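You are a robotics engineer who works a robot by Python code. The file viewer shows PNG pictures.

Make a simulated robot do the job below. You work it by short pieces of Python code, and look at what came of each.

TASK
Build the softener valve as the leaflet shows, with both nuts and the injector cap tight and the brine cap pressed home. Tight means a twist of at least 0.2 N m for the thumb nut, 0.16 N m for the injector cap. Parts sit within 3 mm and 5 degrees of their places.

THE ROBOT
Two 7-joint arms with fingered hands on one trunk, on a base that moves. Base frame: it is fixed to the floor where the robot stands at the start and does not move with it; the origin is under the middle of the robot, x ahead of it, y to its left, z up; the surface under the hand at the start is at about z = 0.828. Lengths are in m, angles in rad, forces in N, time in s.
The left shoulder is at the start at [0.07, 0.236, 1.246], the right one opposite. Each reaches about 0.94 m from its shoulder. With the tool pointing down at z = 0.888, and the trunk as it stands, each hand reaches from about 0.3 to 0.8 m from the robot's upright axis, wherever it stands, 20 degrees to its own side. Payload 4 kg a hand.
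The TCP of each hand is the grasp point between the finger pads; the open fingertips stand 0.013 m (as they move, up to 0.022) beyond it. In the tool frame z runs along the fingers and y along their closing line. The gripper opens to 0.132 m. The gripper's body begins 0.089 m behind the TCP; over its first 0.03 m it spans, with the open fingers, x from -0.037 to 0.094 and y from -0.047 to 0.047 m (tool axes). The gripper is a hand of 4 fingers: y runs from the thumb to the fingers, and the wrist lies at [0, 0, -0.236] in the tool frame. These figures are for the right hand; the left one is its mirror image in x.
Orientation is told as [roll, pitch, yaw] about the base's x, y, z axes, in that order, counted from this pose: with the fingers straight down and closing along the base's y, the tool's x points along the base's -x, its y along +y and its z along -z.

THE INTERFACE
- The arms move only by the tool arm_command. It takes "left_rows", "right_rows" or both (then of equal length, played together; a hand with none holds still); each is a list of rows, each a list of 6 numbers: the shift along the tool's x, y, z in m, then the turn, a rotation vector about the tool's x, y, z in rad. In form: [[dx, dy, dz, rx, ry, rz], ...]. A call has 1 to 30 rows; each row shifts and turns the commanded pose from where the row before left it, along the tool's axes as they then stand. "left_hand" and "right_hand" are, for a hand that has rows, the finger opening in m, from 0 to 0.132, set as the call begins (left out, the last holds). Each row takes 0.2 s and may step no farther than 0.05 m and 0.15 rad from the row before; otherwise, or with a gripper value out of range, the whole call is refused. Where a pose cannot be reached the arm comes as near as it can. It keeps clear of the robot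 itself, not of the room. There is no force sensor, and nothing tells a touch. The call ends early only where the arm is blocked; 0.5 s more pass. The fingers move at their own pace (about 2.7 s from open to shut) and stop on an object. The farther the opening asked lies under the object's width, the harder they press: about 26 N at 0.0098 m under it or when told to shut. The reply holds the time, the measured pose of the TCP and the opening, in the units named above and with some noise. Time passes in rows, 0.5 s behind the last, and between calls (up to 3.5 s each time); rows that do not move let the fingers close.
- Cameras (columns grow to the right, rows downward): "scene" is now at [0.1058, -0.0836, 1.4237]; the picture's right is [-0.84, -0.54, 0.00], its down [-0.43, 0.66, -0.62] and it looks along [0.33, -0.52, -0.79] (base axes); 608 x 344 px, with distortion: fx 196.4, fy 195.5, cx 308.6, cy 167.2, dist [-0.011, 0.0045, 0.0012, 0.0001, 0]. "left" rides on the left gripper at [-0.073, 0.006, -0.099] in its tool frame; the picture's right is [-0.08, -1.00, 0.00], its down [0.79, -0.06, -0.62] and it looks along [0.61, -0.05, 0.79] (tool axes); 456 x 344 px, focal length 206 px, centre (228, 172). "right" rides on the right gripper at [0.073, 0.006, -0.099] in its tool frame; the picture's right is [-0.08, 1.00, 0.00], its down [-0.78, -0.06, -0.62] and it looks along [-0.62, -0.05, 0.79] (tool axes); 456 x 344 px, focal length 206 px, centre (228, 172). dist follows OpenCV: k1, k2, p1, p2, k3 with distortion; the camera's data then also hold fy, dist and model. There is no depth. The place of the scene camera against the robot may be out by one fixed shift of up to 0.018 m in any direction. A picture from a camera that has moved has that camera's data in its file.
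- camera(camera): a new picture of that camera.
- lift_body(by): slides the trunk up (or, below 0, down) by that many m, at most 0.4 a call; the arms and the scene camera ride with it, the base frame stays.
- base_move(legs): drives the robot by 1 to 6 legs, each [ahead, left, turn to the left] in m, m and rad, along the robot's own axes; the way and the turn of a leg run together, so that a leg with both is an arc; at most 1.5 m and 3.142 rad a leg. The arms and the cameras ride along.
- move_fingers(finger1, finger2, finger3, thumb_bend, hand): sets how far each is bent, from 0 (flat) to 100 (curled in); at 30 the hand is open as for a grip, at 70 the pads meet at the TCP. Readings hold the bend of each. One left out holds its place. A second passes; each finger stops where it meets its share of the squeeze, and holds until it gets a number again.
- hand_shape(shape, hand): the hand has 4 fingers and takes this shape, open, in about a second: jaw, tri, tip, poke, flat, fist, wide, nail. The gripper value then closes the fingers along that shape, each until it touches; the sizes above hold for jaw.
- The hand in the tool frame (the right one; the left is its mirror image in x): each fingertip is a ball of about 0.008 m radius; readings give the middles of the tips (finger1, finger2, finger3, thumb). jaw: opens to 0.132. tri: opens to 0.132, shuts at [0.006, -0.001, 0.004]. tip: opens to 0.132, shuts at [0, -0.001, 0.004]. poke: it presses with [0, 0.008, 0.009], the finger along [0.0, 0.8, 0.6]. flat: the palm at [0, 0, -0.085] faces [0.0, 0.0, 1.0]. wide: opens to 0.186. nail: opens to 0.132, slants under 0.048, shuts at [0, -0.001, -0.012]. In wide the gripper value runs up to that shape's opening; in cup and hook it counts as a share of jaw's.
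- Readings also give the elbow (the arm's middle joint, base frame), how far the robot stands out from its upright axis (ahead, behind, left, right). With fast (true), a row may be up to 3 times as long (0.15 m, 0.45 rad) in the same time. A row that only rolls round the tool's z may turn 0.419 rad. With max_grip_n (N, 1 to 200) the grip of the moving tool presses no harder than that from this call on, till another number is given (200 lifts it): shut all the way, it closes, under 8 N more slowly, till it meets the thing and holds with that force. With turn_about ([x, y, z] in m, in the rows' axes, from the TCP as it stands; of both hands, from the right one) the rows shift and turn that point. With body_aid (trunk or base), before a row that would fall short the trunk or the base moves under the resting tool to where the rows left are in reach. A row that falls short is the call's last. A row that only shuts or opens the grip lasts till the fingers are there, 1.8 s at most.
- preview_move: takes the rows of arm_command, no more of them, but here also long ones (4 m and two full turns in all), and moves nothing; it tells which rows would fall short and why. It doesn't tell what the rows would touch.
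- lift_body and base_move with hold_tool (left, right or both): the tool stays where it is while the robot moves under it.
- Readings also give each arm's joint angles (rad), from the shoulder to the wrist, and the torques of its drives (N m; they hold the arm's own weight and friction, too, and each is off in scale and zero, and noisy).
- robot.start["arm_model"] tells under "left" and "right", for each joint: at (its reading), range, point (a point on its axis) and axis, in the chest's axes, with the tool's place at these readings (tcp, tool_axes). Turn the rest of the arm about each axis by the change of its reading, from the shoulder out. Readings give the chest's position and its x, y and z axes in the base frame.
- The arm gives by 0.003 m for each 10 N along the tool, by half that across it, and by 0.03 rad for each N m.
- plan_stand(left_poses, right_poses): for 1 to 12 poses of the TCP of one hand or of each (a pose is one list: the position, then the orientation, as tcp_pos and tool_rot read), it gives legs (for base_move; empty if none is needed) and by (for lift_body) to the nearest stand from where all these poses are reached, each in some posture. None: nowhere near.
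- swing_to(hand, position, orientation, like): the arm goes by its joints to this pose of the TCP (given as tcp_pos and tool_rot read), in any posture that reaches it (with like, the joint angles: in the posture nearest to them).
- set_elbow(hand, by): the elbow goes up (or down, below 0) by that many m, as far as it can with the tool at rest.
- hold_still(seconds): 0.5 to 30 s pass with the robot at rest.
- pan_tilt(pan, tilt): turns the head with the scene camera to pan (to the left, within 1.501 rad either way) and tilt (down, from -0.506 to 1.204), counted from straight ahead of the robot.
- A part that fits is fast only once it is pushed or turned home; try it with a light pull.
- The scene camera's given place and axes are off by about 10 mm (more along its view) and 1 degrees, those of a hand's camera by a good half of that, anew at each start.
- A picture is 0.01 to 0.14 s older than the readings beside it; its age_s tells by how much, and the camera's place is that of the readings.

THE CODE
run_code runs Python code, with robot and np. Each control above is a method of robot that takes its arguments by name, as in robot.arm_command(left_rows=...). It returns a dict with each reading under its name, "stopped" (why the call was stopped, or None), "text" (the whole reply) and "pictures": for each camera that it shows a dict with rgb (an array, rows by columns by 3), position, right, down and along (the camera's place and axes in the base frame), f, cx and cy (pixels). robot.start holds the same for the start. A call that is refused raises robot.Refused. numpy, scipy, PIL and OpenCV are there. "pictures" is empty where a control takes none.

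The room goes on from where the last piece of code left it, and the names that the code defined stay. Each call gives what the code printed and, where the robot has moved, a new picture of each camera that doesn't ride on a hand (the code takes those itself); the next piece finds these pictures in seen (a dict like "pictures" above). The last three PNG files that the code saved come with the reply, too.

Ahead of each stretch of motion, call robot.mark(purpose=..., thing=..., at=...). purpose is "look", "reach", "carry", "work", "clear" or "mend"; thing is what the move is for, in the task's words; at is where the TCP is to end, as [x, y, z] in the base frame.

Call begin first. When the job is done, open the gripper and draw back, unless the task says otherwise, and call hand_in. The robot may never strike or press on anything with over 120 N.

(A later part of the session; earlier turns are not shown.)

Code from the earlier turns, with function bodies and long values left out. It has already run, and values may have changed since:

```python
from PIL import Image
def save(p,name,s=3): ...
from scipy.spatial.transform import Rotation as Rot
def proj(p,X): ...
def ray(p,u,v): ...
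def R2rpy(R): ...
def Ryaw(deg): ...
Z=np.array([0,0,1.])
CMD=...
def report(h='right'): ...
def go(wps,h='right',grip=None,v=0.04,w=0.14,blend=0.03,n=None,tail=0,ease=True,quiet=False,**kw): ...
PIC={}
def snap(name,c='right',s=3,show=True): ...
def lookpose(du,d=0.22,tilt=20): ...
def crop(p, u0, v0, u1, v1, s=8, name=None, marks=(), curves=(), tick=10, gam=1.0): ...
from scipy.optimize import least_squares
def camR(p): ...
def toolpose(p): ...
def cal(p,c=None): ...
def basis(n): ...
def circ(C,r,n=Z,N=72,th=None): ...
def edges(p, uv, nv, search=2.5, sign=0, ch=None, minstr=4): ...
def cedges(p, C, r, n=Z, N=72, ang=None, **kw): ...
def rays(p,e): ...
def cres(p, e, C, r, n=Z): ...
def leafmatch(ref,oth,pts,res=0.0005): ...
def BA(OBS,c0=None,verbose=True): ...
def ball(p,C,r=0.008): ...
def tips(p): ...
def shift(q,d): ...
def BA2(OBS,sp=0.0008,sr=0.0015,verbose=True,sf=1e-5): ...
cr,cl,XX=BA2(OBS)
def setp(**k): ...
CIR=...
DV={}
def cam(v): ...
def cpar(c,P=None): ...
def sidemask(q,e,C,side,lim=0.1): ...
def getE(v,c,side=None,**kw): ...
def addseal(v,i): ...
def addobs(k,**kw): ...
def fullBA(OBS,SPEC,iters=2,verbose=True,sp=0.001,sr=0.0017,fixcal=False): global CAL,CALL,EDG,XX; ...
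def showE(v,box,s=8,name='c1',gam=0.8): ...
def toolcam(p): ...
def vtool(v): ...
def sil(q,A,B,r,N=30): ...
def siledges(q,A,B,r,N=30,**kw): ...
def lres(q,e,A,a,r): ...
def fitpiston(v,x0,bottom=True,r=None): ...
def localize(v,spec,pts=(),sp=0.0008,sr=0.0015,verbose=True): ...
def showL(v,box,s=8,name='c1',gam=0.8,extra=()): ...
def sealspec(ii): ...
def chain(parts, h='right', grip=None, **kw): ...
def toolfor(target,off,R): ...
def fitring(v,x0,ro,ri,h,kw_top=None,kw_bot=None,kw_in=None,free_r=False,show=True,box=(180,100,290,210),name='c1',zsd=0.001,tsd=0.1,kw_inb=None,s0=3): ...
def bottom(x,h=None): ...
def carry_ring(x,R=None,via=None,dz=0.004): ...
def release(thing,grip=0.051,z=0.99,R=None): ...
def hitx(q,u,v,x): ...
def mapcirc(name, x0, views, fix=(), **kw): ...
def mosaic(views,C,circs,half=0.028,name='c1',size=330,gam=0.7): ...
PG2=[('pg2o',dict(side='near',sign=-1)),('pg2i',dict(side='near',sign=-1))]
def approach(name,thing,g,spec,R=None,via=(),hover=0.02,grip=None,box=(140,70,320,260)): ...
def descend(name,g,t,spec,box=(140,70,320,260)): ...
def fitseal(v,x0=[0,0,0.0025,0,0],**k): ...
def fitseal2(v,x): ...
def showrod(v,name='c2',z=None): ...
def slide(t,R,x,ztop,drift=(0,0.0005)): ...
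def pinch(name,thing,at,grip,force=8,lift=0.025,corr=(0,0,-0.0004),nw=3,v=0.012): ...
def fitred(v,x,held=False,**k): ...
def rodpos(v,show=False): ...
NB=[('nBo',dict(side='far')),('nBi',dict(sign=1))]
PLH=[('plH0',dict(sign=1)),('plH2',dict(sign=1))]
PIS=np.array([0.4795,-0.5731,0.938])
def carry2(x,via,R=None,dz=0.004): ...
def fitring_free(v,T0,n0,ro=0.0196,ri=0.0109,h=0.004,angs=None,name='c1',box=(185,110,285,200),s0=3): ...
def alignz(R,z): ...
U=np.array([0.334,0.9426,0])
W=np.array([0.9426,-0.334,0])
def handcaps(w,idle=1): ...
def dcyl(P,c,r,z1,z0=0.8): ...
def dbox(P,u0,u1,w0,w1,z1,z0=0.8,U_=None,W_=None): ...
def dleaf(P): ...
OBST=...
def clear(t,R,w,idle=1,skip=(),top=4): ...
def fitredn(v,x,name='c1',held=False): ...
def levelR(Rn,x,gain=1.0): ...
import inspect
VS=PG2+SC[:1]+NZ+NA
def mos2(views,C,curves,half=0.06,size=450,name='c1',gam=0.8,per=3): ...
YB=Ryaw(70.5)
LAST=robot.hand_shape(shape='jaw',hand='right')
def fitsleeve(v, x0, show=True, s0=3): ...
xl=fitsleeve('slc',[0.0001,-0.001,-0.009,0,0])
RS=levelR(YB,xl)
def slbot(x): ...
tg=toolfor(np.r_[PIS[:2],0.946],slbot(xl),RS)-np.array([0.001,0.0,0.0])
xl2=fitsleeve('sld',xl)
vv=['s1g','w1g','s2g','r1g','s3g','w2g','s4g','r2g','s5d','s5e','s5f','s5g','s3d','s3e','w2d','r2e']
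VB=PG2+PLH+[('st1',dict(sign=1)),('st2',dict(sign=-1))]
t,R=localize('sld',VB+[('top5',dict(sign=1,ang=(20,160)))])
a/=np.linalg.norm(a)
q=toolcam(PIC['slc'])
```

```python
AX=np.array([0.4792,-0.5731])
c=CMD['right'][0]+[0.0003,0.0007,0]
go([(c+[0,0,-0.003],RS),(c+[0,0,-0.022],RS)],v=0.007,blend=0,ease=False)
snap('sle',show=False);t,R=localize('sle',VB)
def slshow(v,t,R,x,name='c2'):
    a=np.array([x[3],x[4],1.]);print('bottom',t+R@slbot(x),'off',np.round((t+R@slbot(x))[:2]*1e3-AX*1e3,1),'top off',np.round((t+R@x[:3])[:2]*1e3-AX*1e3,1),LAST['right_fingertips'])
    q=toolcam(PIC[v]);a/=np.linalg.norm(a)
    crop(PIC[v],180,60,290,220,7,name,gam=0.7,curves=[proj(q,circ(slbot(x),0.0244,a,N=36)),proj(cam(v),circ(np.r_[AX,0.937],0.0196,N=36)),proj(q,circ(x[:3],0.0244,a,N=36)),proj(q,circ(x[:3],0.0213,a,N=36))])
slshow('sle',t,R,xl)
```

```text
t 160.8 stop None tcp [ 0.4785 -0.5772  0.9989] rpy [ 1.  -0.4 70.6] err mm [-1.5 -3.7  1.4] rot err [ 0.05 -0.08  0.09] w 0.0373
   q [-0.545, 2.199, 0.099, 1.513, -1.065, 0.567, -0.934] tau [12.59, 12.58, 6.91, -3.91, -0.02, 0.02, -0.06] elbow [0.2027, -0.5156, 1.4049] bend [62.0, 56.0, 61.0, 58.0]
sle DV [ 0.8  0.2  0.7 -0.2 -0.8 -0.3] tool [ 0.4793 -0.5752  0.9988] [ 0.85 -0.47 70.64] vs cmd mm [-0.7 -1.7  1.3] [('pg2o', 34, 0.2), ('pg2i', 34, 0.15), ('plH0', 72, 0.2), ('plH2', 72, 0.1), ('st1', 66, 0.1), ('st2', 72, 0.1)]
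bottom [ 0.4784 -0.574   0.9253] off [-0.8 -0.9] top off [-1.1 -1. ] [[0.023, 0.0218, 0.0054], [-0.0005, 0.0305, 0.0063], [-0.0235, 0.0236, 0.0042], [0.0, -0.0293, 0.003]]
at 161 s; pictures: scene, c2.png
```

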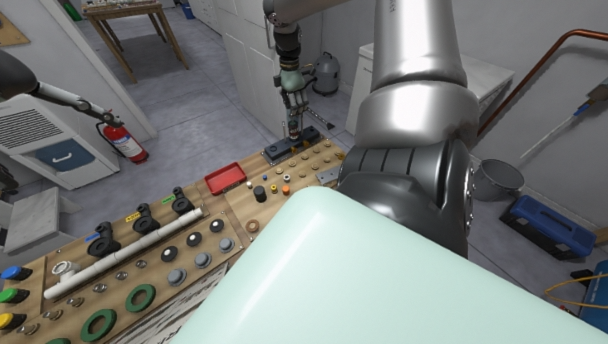

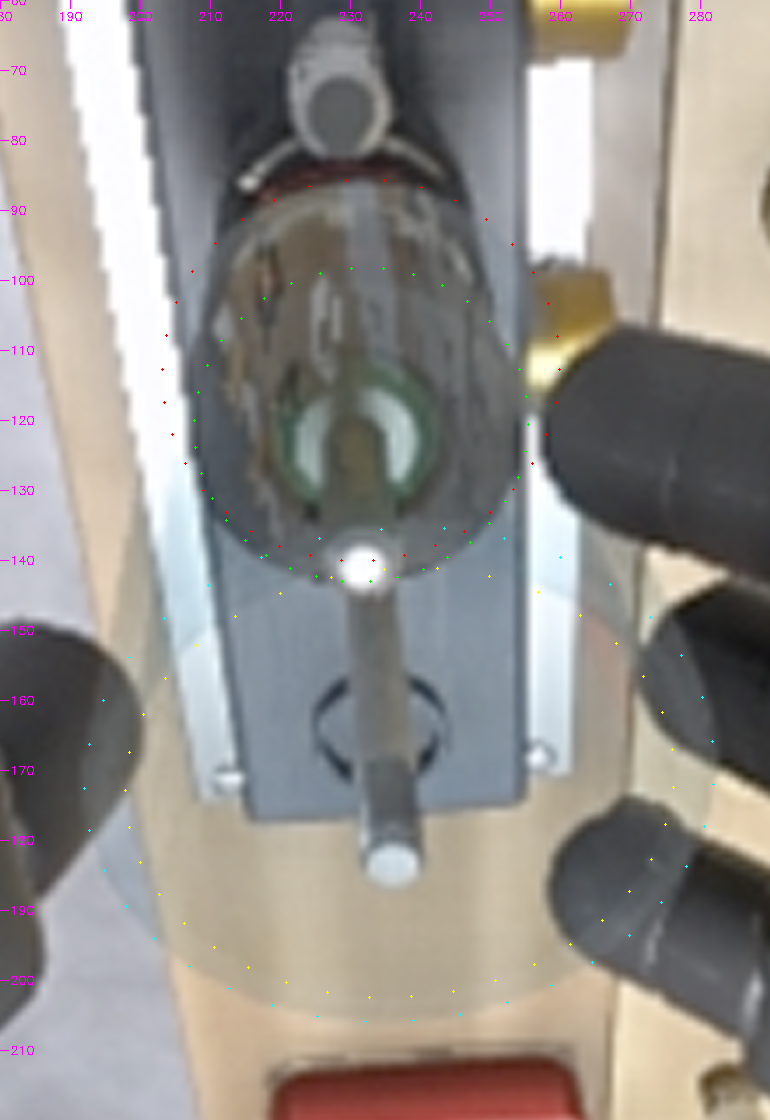

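```python
c=CMD['right'][0]+[0.0007,0.0008,0]
go([(c+[0,0,-0.003],RS),(c+[0,0,-0.046],RS)],v=0.008,blend=0,ease=False)
snap('slf',show=False);t,R=localize('slf',VB)
slshow('slf',t,R,xl)
```

```text
t 163.1 stop None tcp [ 0.4813 -0.573   0.9531] rpy [ 1.  -0.4 70.6] err mm [ 0.6 -0.3  1.6] rot err [ 0.05 -0.08  0.09] w 0.0304
   q [-0.649, 2.169, 0.127, 1.52, -0.983, 0.508, -0.892] tau [13.43, 13.16, 7.27, -4.55, -0.12, 0.19, -0.08] elbow [0.2145, -0.5187, 1.3856] bend [65.0, 57.0, 64.0, 61.0]
slf DV [-0.4  1.   1.   0.9 -2.4 -1.7] tool [ 0.4816 -0.5722  0.952 ] [ 0.91 -0.47 70.64] vs cmd mm [0.9 0.5 0.4] [('pg2o', 34, 0.1), ('pg2i', 34, 0.21), ('plH2', 72, 0.2), ('st1', 65, 0.28), ('st2', 68, 0.11)]
bottom [ 0.4806 -0.571   0.8784] off [1.4 2.1] top off [1.1 2. ] [[0.0233, 0.0186, 0.0043], [-0.0005, 0.0283, 0.0061], [-0.0224, 0.0188, 0.0046], [0.0004, -0.0243, 0.0023]]
at 163 s; pictures: scene, c2.png
```

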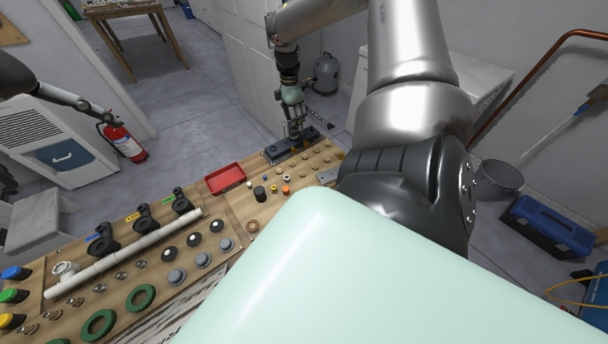

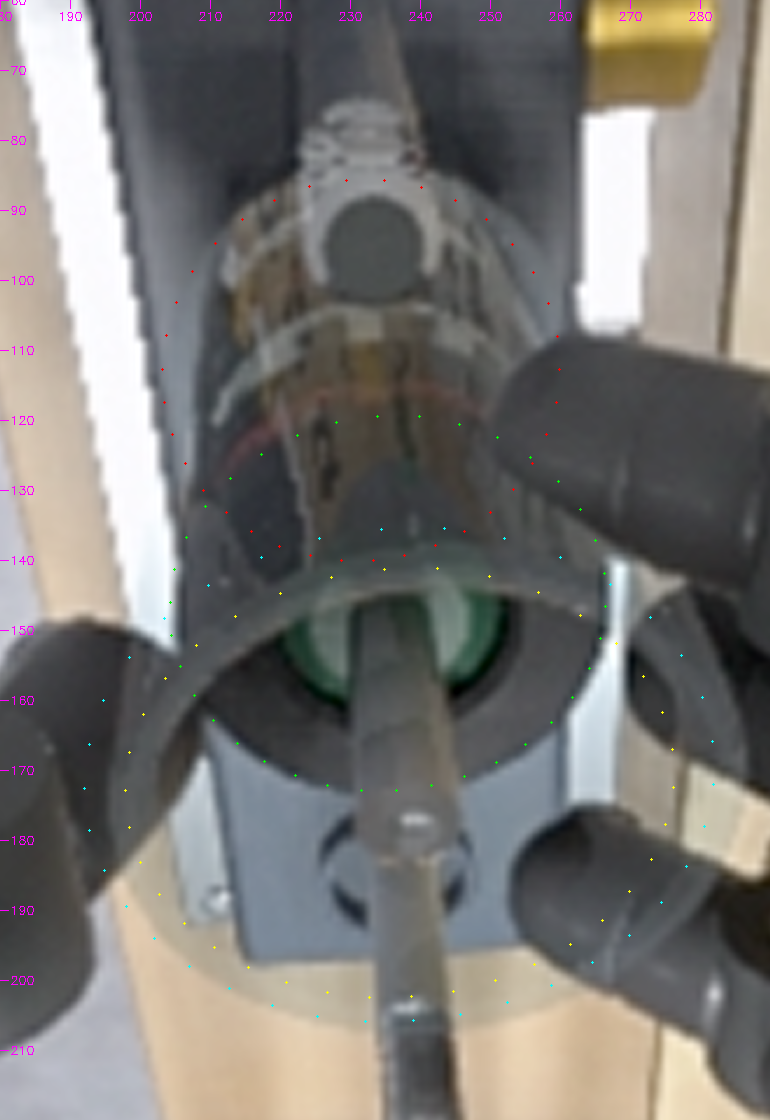

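```python
print(LAST['text'])
q=cam('slf')
x=np.array([AX[0],AX[1],0.962])
for it in range(3):
    s=[5,2,1.3][it]
    E1=cedges(q,x,0.0244,search=s,ang=(20,160),ch=[1,0,0],sign=0,minstr=3);E2=cedges(q,x,0.0213,search=s,ang=(215,325),sign=1,minstr=3)
    r=least_squares(lambda y:np.concatenate([cres(q,E1,y,0.0244),cres(q,E2,y,0.0213)]),x,loss='cauchy',f_scale=0.3,x_scale=0.001);x=r.x
print(x,len(E1),len(E2),np.median(np.abs(r.fun)))
crop(PIC['slf'],170,50,310,220,7,'c1',gam=0.7,curves=[np.r_[E1,E2],proj(q,circ(x,0.0244,N=36)),proj(q,circ(x,0.0213,N=36)),proj(q,circ(np.r_[AX,x[2]-0.0825],0.0244,N=36))])
snap('slf_s','scene',show=False);crop(PIC['slf_s'],270,95,325,160,14,'c2')
```

```text
t: 163.1
left_tcp_pos: [0.557, -0.0673, 1.1882]
left_tool_rot: [0.004, 0.003, 0.001]
left_grip_width: 0.1318
left_shape: jaw
left_bend: [30.0, 30.0, 30.0, 30.0]
left_fingertips: [[-0.0237, 0.0739, 0.0053], [-0.0009, 0.0738, 0.0055], [0.0231, 0.0741, 0.0047], [-0.0002, -0.0761, 0.0027]]
left_joint angles: [2.33, -0.239, -2.117, 0.99, -1.447, 1.0, -2.066]
left_joint torques: [19.59, 7.42, 3.62, -7.38, 0.15, -0.34, -0.04]
left_elbow: [0.3208, 0.1262, 1.4618]
right_tcp_pos: [0.4813, -0.573, 0.9531]
right_tool_rot: [0.017, -0.007, 1.232]
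right_grip_width: 0.0304
right_shape: jaw
right_bend: [65.0, 57.0, 64.0, 61.0]
right_fingertips: [[0.0233, 0.0186, 0.0043], [-0.0005, 0.0283, 0.0061], [-0.0224, 0.0188, 0.0046], [0.0004, -0.0243, 0.0023]]
right_joint angles: [-0.649, 2.169, 0.127, 1.52, -0.983, 0.508, -0.892]
right_joint torques: [13.43, 13.16, 7.27, -4.55, -0.12, 0.19, -0.08]
right_elbow: [0.2145, -0.5187, 1.3856]
right joints allow a turn about the tool's z of: [4.014, -2.443]
trunk travel left (down, up): [-0.725, 0.215]
robot x, y, heading: [0.0028, 0.0003, 0.001]
stands out: [0.657, 0.288, 0.302, 0.67]
chest position: [0.0039, -0.0034, 1.2448]
chest axes: [[1.0, 0.0, -0.0035], [0.0, 1.0, 0.0025], [0.0035, -0.0025, 1.0]]
head pan, tilt: [-0.998, 0.904]
[ 0.4792 -0.5747  0.9633] 24 6 0.2978861950019317
at 163 s; pictures: c1.png, c2.png
```

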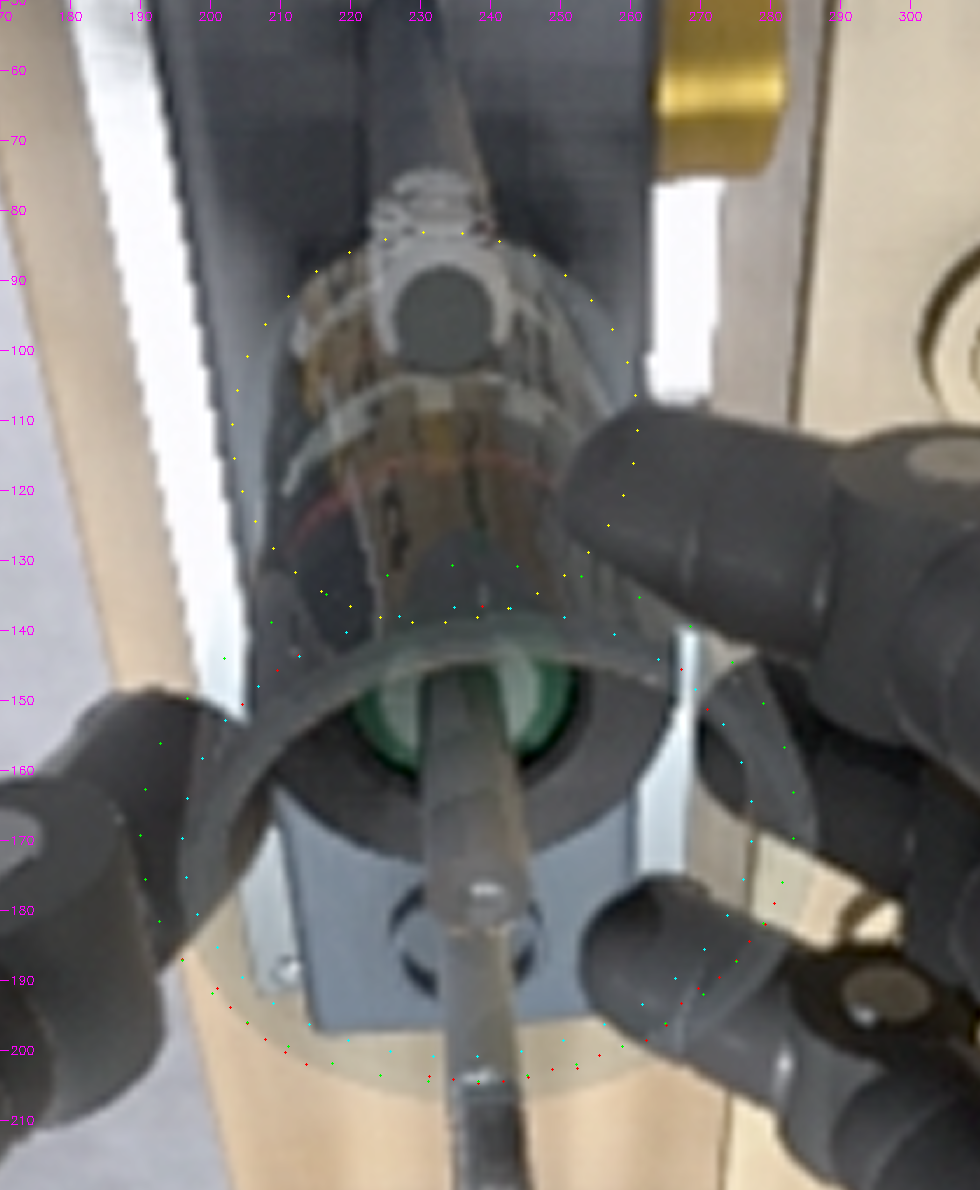

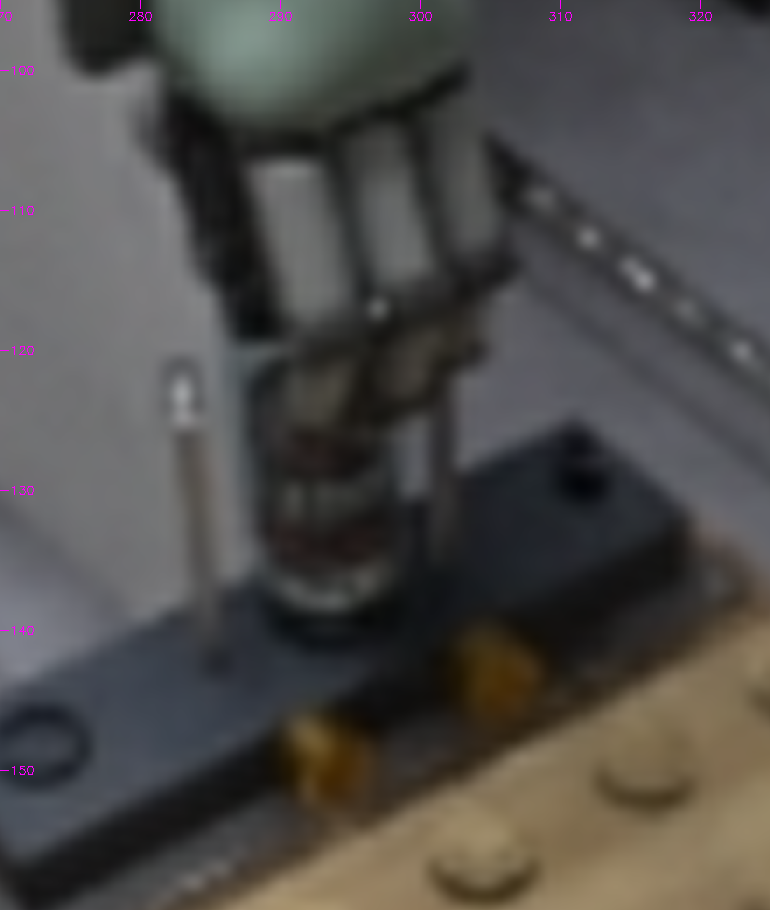

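```python
q=cam('slf')
Eo=np.array([[195.6,175],[286.7,171],[236,207.4],[220,204.8],[252,205.8],[284,159],[203,194]]);Ei=np.array([[238,143.9],[222,148.5],[252,144],[210,158.5],[201.5,176]])
x=np.array([AX[0],AX[1],0.962])
r=least_squares(lambda y:np.concatenate([cres(q,Eo,y,0.0244),cres(q,Ei,y,0.0213)]),x,x_scale=0.001);x=r.x;print(x,np.round(r.fun,1))
for it in range(2):
    E1=cedges(q,x,0.0244,search=1.5,ch=[1,0,0],sign=0,minstr=3,N=144);E2=cedges(q,x,0.0213,search=1.5,ang=(195,345),minstr=3,N=144)
    r=least_squares(lambda y:np.concatenate([cres(q,E1,y,0.0244),cres(q,E2,y,0.0213)]),x,loss='cauchy',f_scale=0.3,x_scale=0.001);x=r.x
print(x,len(E1),len(E2),np.median(np.abs(r.fun)))
t,R=vtool('slf');T=t+np.array(LAST['right_fingertips'])@R.T
print(T,np.linalg.norm(T[:,:2]-x[:2],axis=1),R.T@(x-t))
crop(PIC['slf'],170,50,310,220,7,'c1',gam=0.7,curves=[proj(q,circ(x,0.0244,N=36)),proj(q,circ(x,0.0213,N=36)),proj(q,circ(np.r_[x[:2],x[2]-0.0825],0.0244,N=36)),np.concatenate([ball(q,c) for c in T])])
```

```text
[ 0.4785 -0.5696  0.9622] [ 0.5  0.2 -0.5  0.1 -0.7  0.2  0.5 -0.1 -0.2  0.2 -1.1  0.4]
[ 0.4786 -0.5696  0.962 ] 122 52 0.39408307772956175
[[ 0.4562 -0.5879  0.9478]
 [ 0.455  -0.5622  0.9463]
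 [ 0.4712 -0.5447  0.9479]
 [ 0.5043 -0.5806  0.9493]] [0.029  0.0248 0.0259 0.0279] [-0.0016  0.0038 -0.01  ]
at 163 s; pictures: c1.png
```

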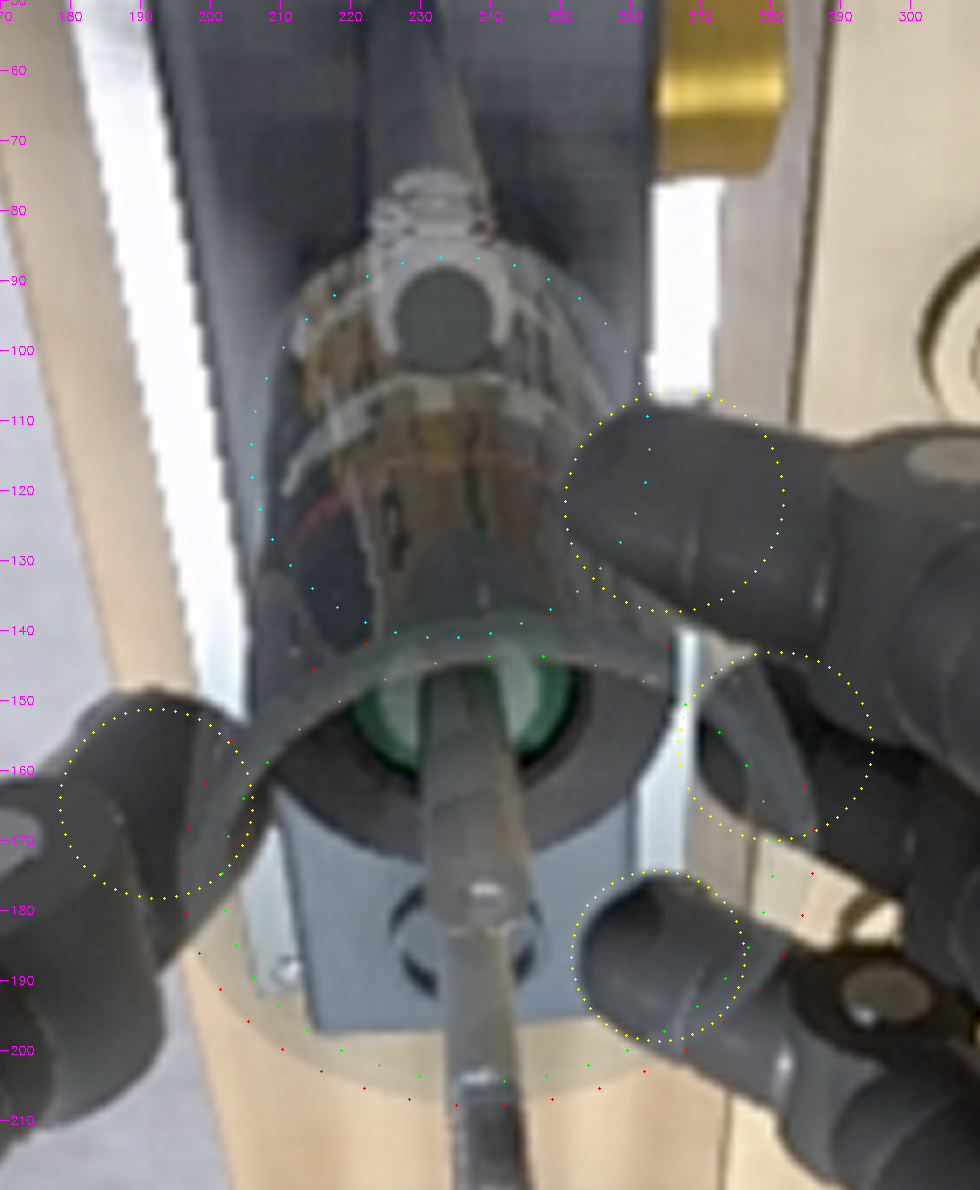

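```python
c=CMD['right'][0]+[-0.0018,-0.0014,0]
go([(c+[0,0,-0.002],RS),(c+[0,0,-0.023],RS)],v=0.006,blend=0,ease=False,grip=0.043)
snap('slg',show=False);t,R=localize('slg',VB[:2]+VB[4:])
print(LAST['right_fingertips'])
q=cam('slg')
crop(PIC['slg'],170,50,310,220,7,'c1',gam=0.7,curves=[proj(q,circ(np.r_[AX,0.9395],0.0244,N=36)),proj(q,circ(np.r_[AX,0.9395],0.0213,N=36)),proj(q,circ(np.r_[AX,0.857],0.0244,N=36))])
```

```text
t 164.6 stop None tcp [ 0.4781 -0.5748  0.9292] rpy [ 1.  -0.4 70.6] err mm [-0.8 -0.7  0.7] rot err [ 0.05 -0.08  0.09] w 0.0441
   q [-0.703, 2.155, 0.136, 1.517, -0.941, 0.482, -0.88] tau [14.28, 12.11, 6.45, -3.99, 0.0, -0.08, -0.1] elbow [0.2202, -0.524, 1.3732] bend [57.0, 55.0, 57.0, 57.0]
slg DV [ 0.1 -0.   0.  -0.  -0.6 -1.2] tool [ 0.4801 -0.573   0.9289] [ 1.04 -0.46 70.6 ] vs cmd mm [1.2 1.1 0.4] [('pg2o', 34, 0.2), ('pg2i', 34, 0.1), ('st1', 53, 0.21), ('st2', 36, 0.1)]
[[0.0229, 0.0287, 0.0057], [-0.0006, 0.0329, 0.0063], [-0.0233, 0.0299, 0.0047], [-0.0001, -0.0318, 0.0032]]
at 165 s; pictures: scene, c1.png
```

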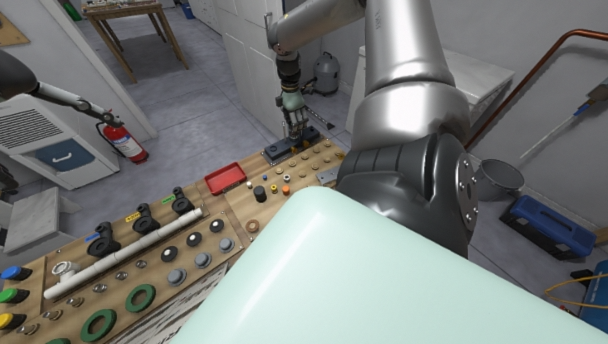

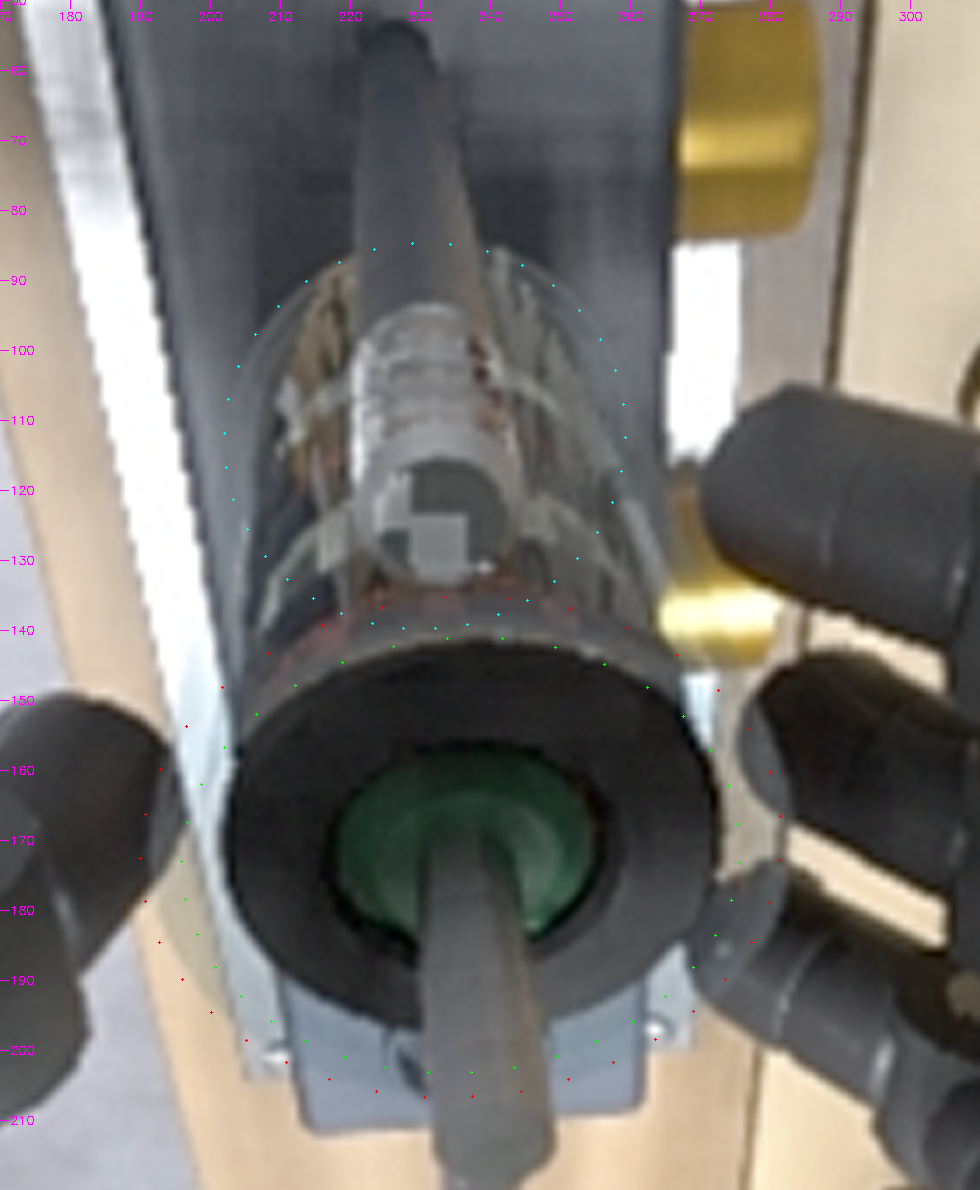

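```python
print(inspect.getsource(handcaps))
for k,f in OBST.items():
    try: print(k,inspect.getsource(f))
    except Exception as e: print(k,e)
for v in PIC:
    if v in DV:
        q=cam(v);C=np.array([0.2622,-0.5095,0.839]);d=(C-q['position'])@q['along']
        if d>0.02:
            uv=proj(q,C)
            if 0<uv[0]<456 and 0<uv[1]<344 and d<0.25: print(v,np.round(uv),round(d,3),np.round(q['position'],3))
PC=np.array([(0.3098,-0.4707,0.8423),(0.2578,-0.5703,0.834),(0.2145,-0.5469,0.835),(0.2667,-0.4462,0.8423)])
def seg(a,b,n=25): return np.linspace(a,b,n)
pl=np.concatenate([seg(PC[i],PC[(i+1)%4]) for i in range(4)])
foot=seg([0.33,-0.172,0.8275],[0.196-0.02,-0.549-0.056,0.8275],80)
mos2(['p1','p2','w1a','w1b','sld','w2a'],[0.2622,-0.5095,0.839],[pl,foot],half=0.08,size=600,name='c1')
```

```text
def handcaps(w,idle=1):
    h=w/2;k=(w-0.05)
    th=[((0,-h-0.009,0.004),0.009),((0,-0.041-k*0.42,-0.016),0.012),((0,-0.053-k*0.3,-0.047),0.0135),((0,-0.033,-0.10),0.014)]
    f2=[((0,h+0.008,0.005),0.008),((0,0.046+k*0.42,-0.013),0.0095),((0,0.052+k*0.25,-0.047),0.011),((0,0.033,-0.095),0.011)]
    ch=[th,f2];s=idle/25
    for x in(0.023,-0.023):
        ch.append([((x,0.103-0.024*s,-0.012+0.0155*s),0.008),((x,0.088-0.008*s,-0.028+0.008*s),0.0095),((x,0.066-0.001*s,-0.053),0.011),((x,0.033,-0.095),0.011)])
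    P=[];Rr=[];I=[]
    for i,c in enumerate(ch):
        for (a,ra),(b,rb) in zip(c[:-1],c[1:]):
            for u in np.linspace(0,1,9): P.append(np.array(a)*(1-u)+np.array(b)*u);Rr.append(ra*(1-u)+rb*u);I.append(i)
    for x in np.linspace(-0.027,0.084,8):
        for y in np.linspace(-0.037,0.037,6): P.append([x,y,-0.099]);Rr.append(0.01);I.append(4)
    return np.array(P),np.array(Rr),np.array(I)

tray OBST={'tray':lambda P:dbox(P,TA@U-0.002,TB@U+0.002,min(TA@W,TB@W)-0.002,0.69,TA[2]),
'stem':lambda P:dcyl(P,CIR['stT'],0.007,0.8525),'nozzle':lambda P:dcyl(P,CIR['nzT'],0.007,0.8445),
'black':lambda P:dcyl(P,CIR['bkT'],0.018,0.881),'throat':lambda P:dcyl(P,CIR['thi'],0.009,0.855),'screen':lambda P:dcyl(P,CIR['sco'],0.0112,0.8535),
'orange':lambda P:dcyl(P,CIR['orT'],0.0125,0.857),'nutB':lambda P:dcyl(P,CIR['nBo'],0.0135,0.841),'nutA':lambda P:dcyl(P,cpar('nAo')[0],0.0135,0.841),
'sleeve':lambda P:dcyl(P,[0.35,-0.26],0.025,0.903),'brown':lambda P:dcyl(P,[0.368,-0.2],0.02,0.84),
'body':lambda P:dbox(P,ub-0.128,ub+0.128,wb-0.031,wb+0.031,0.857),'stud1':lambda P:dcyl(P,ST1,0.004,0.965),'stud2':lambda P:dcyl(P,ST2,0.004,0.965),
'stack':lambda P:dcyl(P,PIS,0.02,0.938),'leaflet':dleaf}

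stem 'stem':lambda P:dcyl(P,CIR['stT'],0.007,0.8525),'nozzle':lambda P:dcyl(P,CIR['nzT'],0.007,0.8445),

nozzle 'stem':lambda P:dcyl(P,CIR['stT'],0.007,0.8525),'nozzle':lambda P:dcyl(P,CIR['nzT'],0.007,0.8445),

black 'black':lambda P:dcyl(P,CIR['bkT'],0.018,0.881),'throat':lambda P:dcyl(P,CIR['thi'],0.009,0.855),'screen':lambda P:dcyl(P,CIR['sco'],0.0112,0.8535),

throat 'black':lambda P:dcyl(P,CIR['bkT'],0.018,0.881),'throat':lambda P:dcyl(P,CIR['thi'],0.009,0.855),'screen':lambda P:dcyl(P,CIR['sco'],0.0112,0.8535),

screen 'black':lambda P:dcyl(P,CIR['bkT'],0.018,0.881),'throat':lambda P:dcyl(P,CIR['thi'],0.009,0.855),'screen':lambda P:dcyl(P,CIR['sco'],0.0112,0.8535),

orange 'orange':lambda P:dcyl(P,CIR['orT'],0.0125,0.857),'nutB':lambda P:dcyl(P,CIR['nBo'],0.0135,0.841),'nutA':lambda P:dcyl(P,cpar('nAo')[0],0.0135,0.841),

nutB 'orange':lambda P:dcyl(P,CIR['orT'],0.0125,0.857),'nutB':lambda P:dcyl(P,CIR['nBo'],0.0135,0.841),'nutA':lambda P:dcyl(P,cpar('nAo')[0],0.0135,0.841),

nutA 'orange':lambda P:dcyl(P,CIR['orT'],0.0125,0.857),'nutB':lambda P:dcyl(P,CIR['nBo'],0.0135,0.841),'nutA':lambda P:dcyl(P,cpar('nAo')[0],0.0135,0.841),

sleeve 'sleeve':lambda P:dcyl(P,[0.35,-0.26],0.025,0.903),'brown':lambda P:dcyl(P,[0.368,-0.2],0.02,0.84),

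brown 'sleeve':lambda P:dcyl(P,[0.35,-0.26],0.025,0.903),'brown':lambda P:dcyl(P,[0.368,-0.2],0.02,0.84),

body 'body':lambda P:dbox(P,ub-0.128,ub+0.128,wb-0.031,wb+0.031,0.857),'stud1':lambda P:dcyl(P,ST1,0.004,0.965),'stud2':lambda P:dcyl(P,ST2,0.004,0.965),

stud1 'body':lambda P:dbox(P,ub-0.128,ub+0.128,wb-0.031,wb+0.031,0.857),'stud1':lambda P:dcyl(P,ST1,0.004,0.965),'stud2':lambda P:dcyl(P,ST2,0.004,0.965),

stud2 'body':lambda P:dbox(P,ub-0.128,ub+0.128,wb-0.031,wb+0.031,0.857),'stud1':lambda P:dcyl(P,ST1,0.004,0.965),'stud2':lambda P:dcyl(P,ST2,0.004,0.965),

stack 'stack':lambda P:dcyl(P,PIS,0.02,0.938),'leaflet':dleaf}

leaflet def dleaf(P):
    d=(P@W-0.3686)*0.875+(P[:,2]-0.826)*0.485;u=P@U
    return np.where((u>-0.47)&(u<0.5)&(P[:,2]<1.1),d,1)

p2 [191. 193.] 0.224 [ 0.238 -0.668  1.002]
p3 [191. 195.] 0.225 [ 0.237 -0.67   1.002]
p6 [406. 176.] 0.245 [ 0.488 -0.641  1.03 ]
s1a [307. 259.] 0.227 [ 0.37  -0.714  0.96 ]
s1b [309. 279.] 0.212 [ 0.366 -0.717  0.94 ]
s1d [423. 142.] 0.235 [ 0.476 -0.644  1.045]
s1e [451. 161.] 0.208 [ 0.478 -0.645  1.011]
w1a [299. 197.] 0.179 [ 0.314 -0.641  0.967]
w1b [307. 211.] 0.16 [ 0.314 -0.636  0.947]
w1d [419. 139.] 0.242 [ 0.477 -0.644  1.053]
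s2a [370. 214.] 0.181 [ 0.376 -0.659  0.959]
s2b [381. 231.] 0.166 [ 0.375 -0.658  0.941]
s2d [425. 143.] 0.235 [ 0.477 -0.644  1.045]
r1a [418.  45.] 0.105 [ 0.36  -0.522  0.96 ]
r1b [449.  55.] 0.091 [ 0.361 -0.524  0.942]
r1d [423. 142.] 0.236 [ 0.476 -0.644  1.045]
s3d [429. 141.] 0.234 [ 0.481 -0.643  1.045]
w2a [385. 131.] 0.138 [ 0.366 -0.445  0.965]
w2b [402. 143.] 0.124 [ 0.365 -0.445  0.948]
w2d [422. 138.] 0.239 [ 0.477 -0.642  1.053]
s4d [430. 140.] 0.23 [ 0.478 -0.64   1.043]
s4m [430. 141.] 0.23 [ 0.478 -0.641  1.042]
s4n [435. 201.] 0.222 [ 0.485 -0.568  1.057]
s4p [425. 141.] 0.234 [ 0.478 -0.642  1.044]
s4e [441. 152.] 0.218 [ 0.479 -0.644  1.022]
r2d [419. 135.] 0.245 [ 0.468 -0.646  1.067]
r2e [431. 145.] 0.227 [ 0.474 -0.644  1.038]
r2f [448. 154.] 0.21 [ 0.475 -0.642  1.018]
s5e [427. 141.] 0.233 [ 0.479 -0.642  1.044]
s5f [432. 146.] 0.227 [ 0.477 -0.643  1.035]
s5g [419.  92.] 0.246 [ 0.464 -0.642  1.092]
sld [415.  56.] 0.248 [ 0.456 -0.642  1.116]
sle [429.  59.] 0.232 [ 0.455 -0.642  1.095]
at 165 s; pictures: c1.png
```

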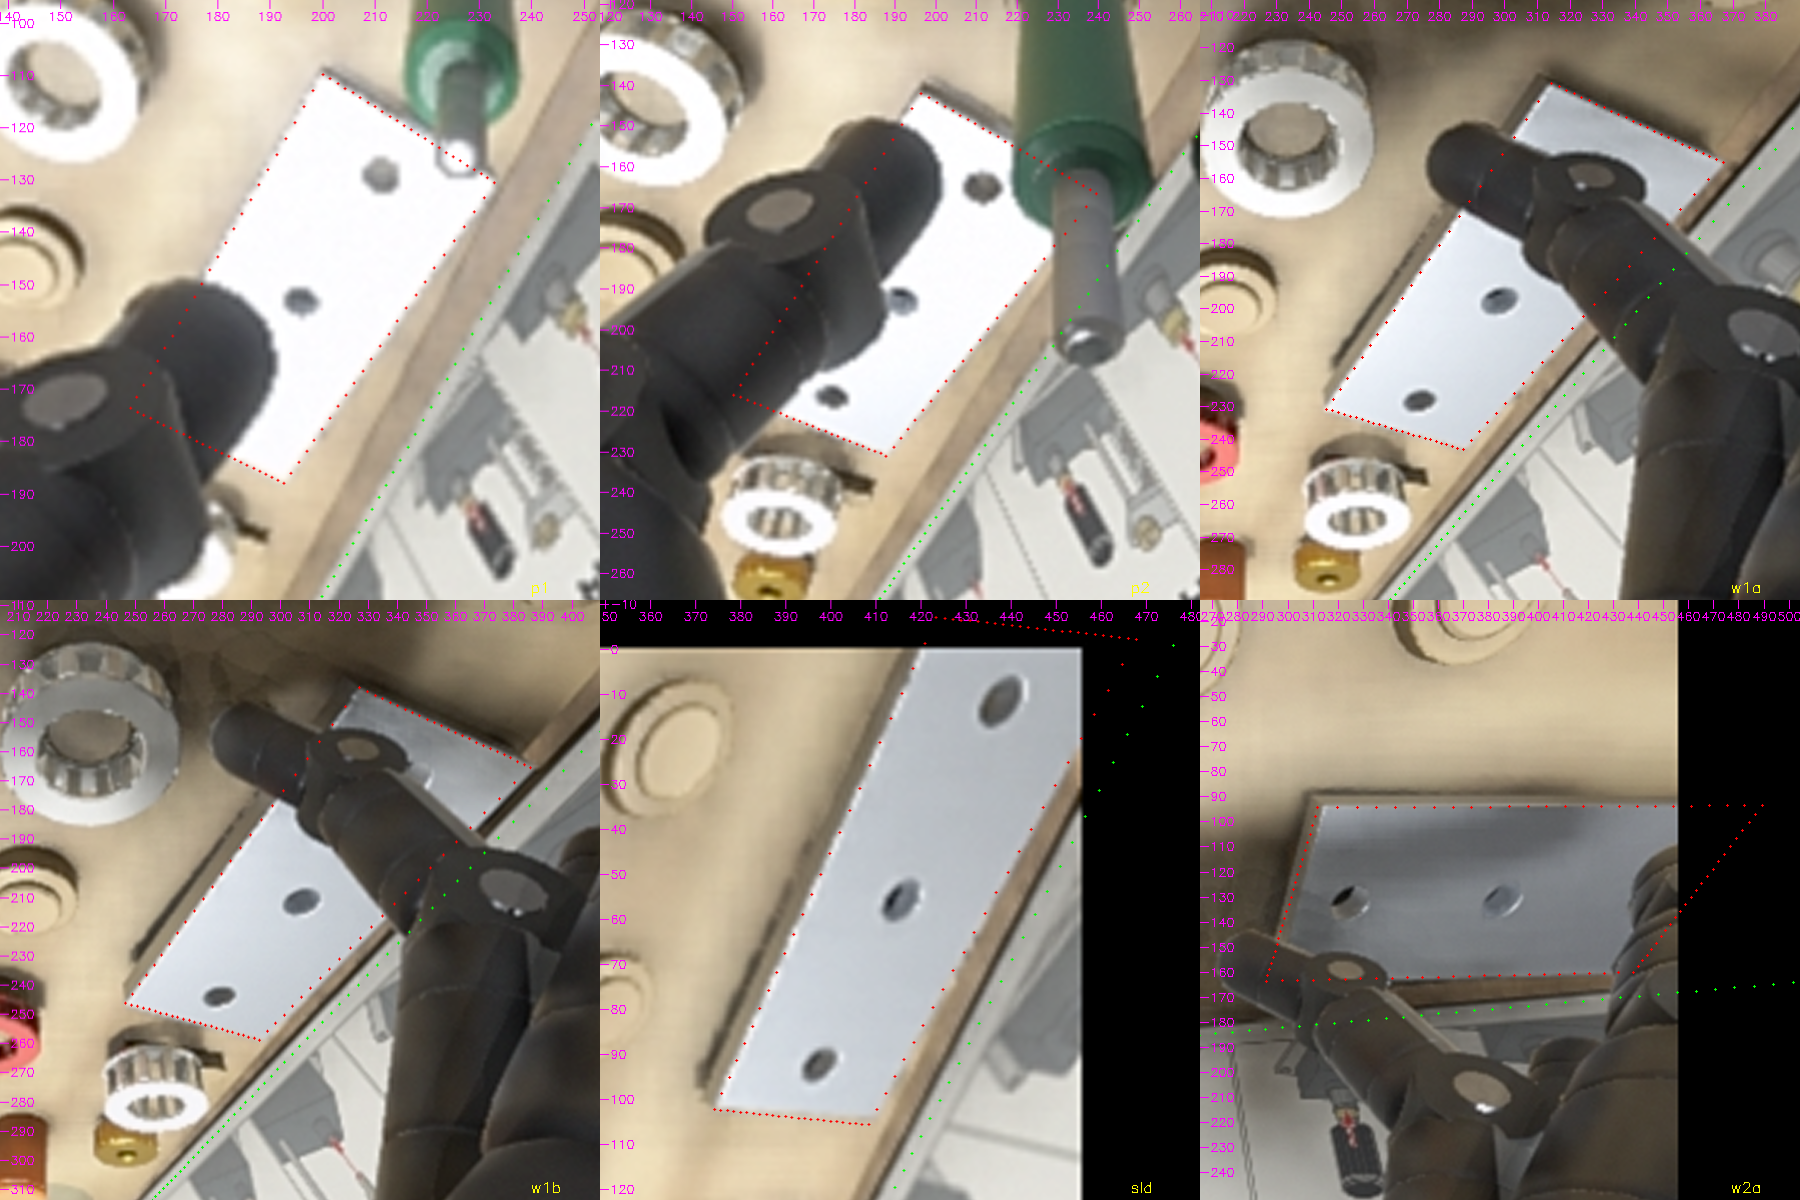

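```python
def toolhit(v,u,vv,x):
    q=toolcam(PIC[v]);d=ray(q,u,vv);return q['position']+d*(x-q['position'][0])/d[0]
for v,pts in [('sla',[('f1 dist',1066/3,346/3,0.0315),('f1 mid',1272/3,474/3,0.034),('th dist',409/3,523/3,0.010),('th mid',226/3,680/3,0.0125)]),('slc',[('f1 dist',947/3,347/3,0.0315),('f1 mid',1161/3,458/3,0.034),('th dist',480/3,516/3,0.010),('th mid',285/3,654/3,0.0125)]),('s5g',[('f1 dist',1140/3,342/3,0.0315),('f1 mid',1181/3,460/3,0.034),('th dist',338/3,519/3,0.010),('th mid',252/3,670/3,0.0125)])]:
    print(v,PIC[v]['read']['right_fingertips'][0],PIC[v]['read']['right_fingertips'][3],[(n,np.round(toolhit(v,u-0.33,w-0.33,x)*1e3,1)) for n,u,w,x in pts])
L=np.array([v for k,v in XX.items() if k[0]=='L'])
A=np.c_[L@U,L[:,2]-0.826,np.ones(len(L))];co=np.linalg.lstsq(A,L@W,rcond=None)[0];print('w = a*u + b*dz + c',co,np.std(A@co-L@W))
def wl(w,z,u0=-0.52,u1=0.1): return np.array([U*u+W*w+Z*z for u in np.linspace(u0,u1,150)])
cs=[wl(0.3686,0.826),wl(0.375,0.826),wl(0.385,0.8275)]
ims=[]
for v,box in [('sla',(230,0,350,120)),('w2a',(280,110,400,230)),('p2',(170,150,290,270)),('s2a',(300,180,420,300))]:
    ims.append(crop(PIC[v],*box,6,gam=0.6,curves=[proj(cam(v),c) for c in cs]))
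Image.fromarray(np.vstack([np.hstack(ims[:2]),np.hstack(ims[2:])])).save('c1.png')
```

```text
sla [0.023, 0.0425, 0.005] [0.0003, -0.0443, 0.0027] [('f1 dist', array([ 31.5,  53.2, -13.1])), ('f1 mid', array([ 34. ,  53.8, -49.4])), ('th dist', array([ 10. , -48.5, -16.1])), ('th mid', array([ 12.5, -58.8, -49.2]))]
slc [0.0228, 0.0209, 0.0031] [0.0, -0.0293, 0.003] [('f1 dist', array([ 31.5,  37.6, -10.5])), ('f1 mid', array([ 34. ,  46. , -45.6])), ('th dist', array([ 10. , -36.7, -15.5])), ('th mid', array([ 12.5, -53.2, -45.5]))]
s5g [0.0223, 0.0722, 0.0072] [-0.0003, -0.0726, 0.0045] [('f1 dist', array([ 31.5,  63.1, -13.6])), ('f1 mid', array([ 34. ,  47.6, -46.2])), ('th dist', array([ 10. , -61.8, -13.7])), ('th mid', array([ 12.5, -56.3, -47.8]))]
w = a*u + b*dz + c [ 0.0111 -0.5787  0.3731] 0.00015390272113511604
at 165 s; pictures: c1.png
```

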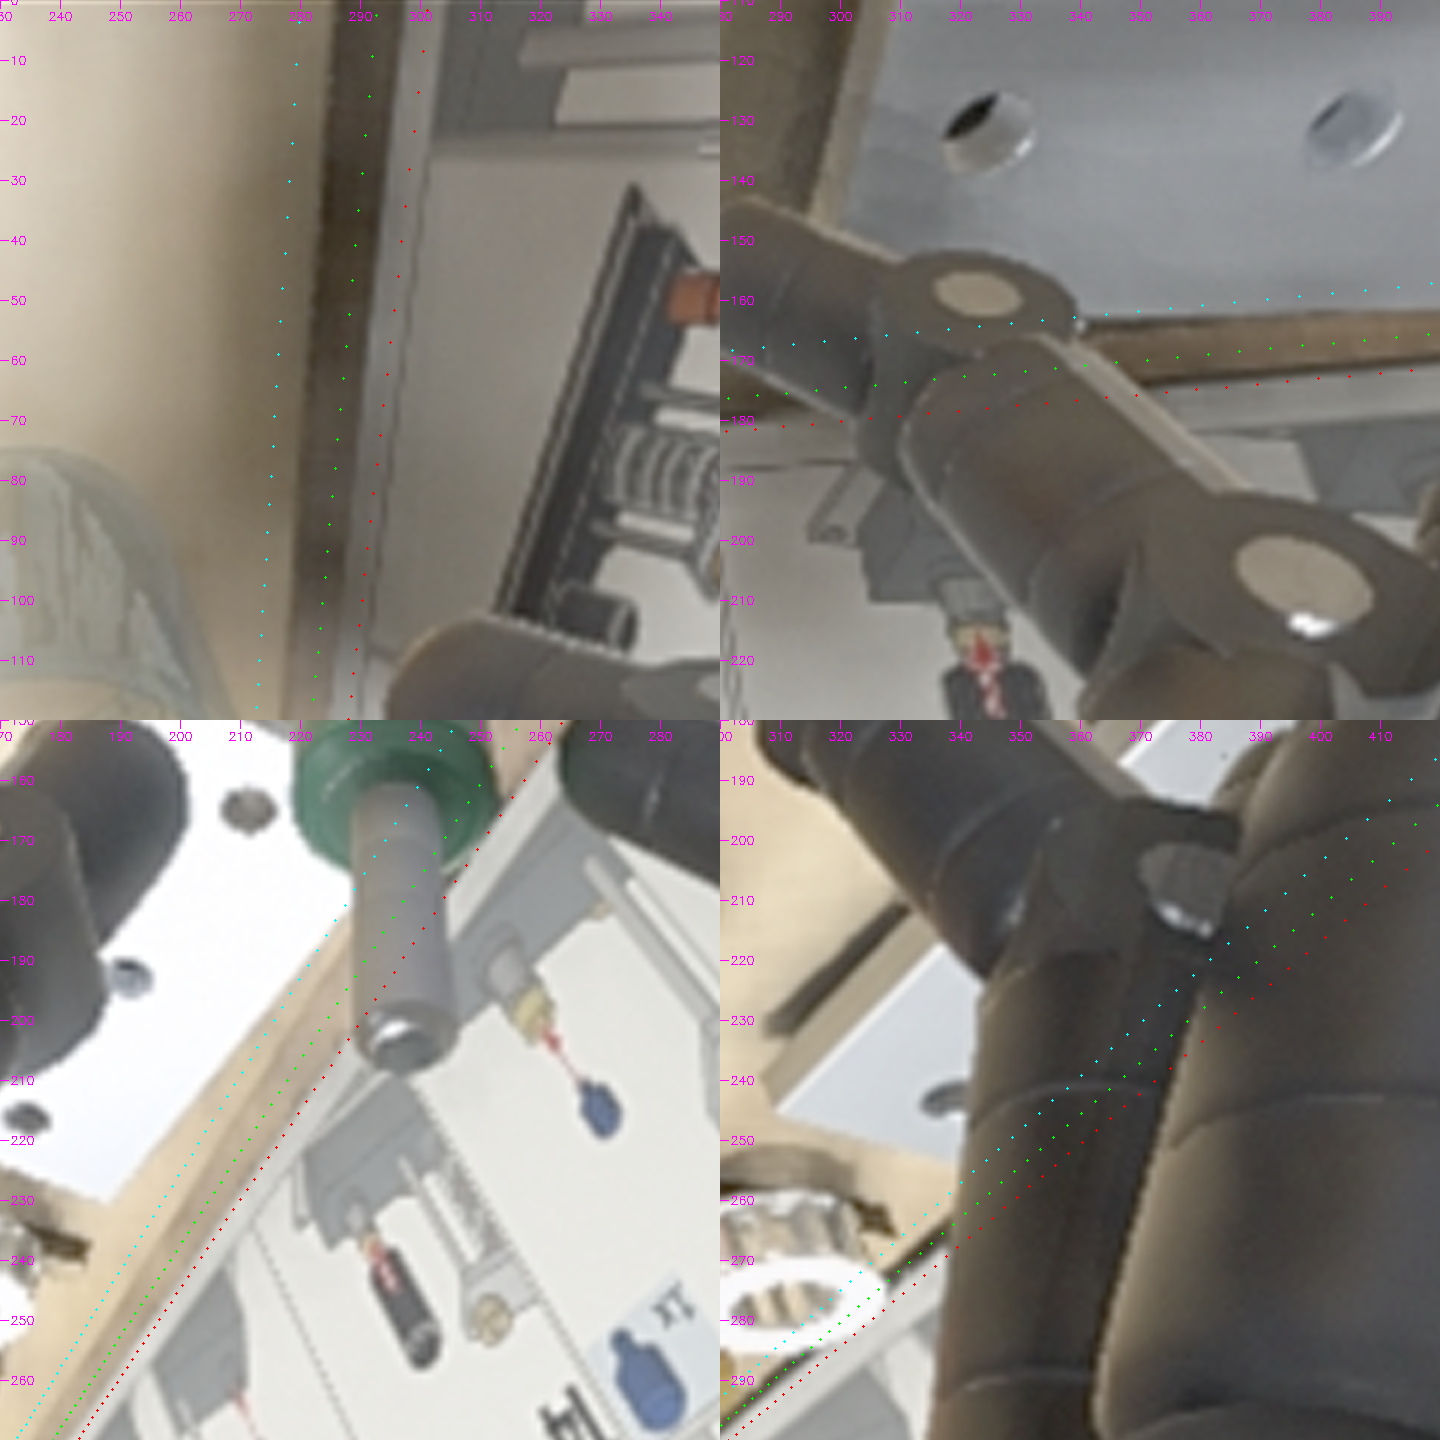

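```python
H0=cpar('plH0')[0];H1=cpar('plH1')[0];H2=cpar('plH2')[0]
ax=(H2-H1);ax/=np.linalg.norm(ax);hd=np.degrees(np.arctan2(ax[1],ax[0]));print(hd,np.degrees(np.arcsin(ax[2])))
ah=np.r_[ax[:2]/np.linalg.norm(ax[:2]),0];aw=np.array([ah[1],-ah[0],0])
RP=Rot.from_rotvec(ah*np.radians(2.5)).as_matrix()@Rot.from_rotvec(aw*np.radians(2)).as_matrix()@Ryaw(hd)
print(RP)
gP=np.r_[(H0+ah*0.015+aw*0.0)[:2],0.842]
TIP=np.array([[0.023,0.037,0.005],[-0.0006,0.037,0.006],[-0.023,0.037,0.005],[0,-0.039,0.003]])
KN=np.array([[0.023,0.0492,-0.0124],[0,0.0492,-0.0124],[-0.023,0.0492,-0.0124],[0.023,0.052,-0.048]])
def dl(P): return ((P@W)-(0.3731+0.0111*(P@U)-0.5787*(P[:,2]-0.826)))*0.8655
print((gP+TIP@RP.T),(gP+TIP@RP.T-H0)@aw,dl(gP+TIP@RP.T)-0.008,dl(gP+KN@RP.T)-0.0095)
c=CMD['right'][0].copy()
robot.mark(purpose='clear',thing='clear sleeve',at=[float(c[0]),float(c[1]),0.99])
chain([('wait',1),([(np.r_[c[:2],0.988],YB)],dict(v=0.035))],grip=0.058)
robot.mark(purpose='reach',thing='top plate',at=[float(v) for v in gP])
snap('slh',show=False)
go([(np.array([0.41,-0.55,0.99]),YB),(gP+aw*0.012+[0,0,0.07],RP),(gP+aw*0.002+[0,0,0.025],RP)],v=0.04)
snap('pla',show=False)
t,R=localize('pla',PG2+PLH+[('plH1',dict(sign=1))]+NB)
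print(np.round(RP.T@(t-gP)*1e3,1),LAST['right_fingertips'])
showL('pla',(100,0,380,260),4,extra=[proj(cam('pla'),pl)])
save(PIC['pla'],'pla.png',3)
```

```text
62.03534419224743 4.770491535784603
[[-0.47   -0.8824 -0.0221]
 [-0.882   0.4685  0.0513]
 [-0.0349  0.0436 -0.9984]]
[[ 0.2257 -0.4989  0.8378]
 [ 0.2368 -0.478   0.8376]
 [ 0.2473 -0.4583  0.8394]
 [ 0.3036 -0.5143  0.8373]] [-0.0372 -0.0372 -0.0371  0.0388] [0.0072 0.0098 0.0134 0.0748] [0.0048 0.0079 0.011  0.0214]
t 166.3 stop None tcp [ 0.4777 -0.5742  0.9907] rpy [ 0.1 -0.3 70.6] err mm [-1.2 -0.1  2.7] rot err [0.31 0.01 0.15] w 0.0581
   q [-0.536, 2.185, 0.089, 1.546, -1.038, 0.532, -0.908] tau [13.17, 14.41, 7.1, -4.82, -0.11, 0.13, -0.13] elbow [0.2008, -0.5167, 1.4011] bend [53.0, 52.0, 53.0, 52.0]
t 168.9 stop None tcp [ 0.2717 -0.4982  0.8678] rpy [ 2.6 -2.1 62.1] err mm [ 0.7 -1.   0.8] rot err [0.12 0.09 0.11] w 0.0581
   q [0.26, 1.972, -0.855, 2.203, -0.888, 0.063, -0.674] tau [3.93, 15.01, 6.55, -1.08, -0.17, 0.21, -0.12] elbow [0.0631, -0.5647, 1.3621] bend [53.0, 52.0, 53.0, 52.0]
pla DV [-1.6  0.6 -1.2  2.  -3.3  1.5] tool [ 0.2714 -0.497   0.8674] [ 2.39 -2.21 62.22] vs cmd mm [0.3 0.1 0.4] [('pg2o', 20, 0.17), ('pg2i', 22, 0.43), ('plH0', 69, 0.51), ('plH2', 72, 0.36), ('plH1', 56, 0.58), ('nBo', 34, 0.1), ('nBi', 72, 0.21)]
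[ -1.2  -1.1 -25.4] [[0.023, 0.037, 0.0056], [0.0, 0.0366, 0.0047], [-0.0233, 0.0365, 0.0046], [-0.0003, -0.0391, 0.0029]]
at 169 s; pictures: scene, c1.png, pla.png
```

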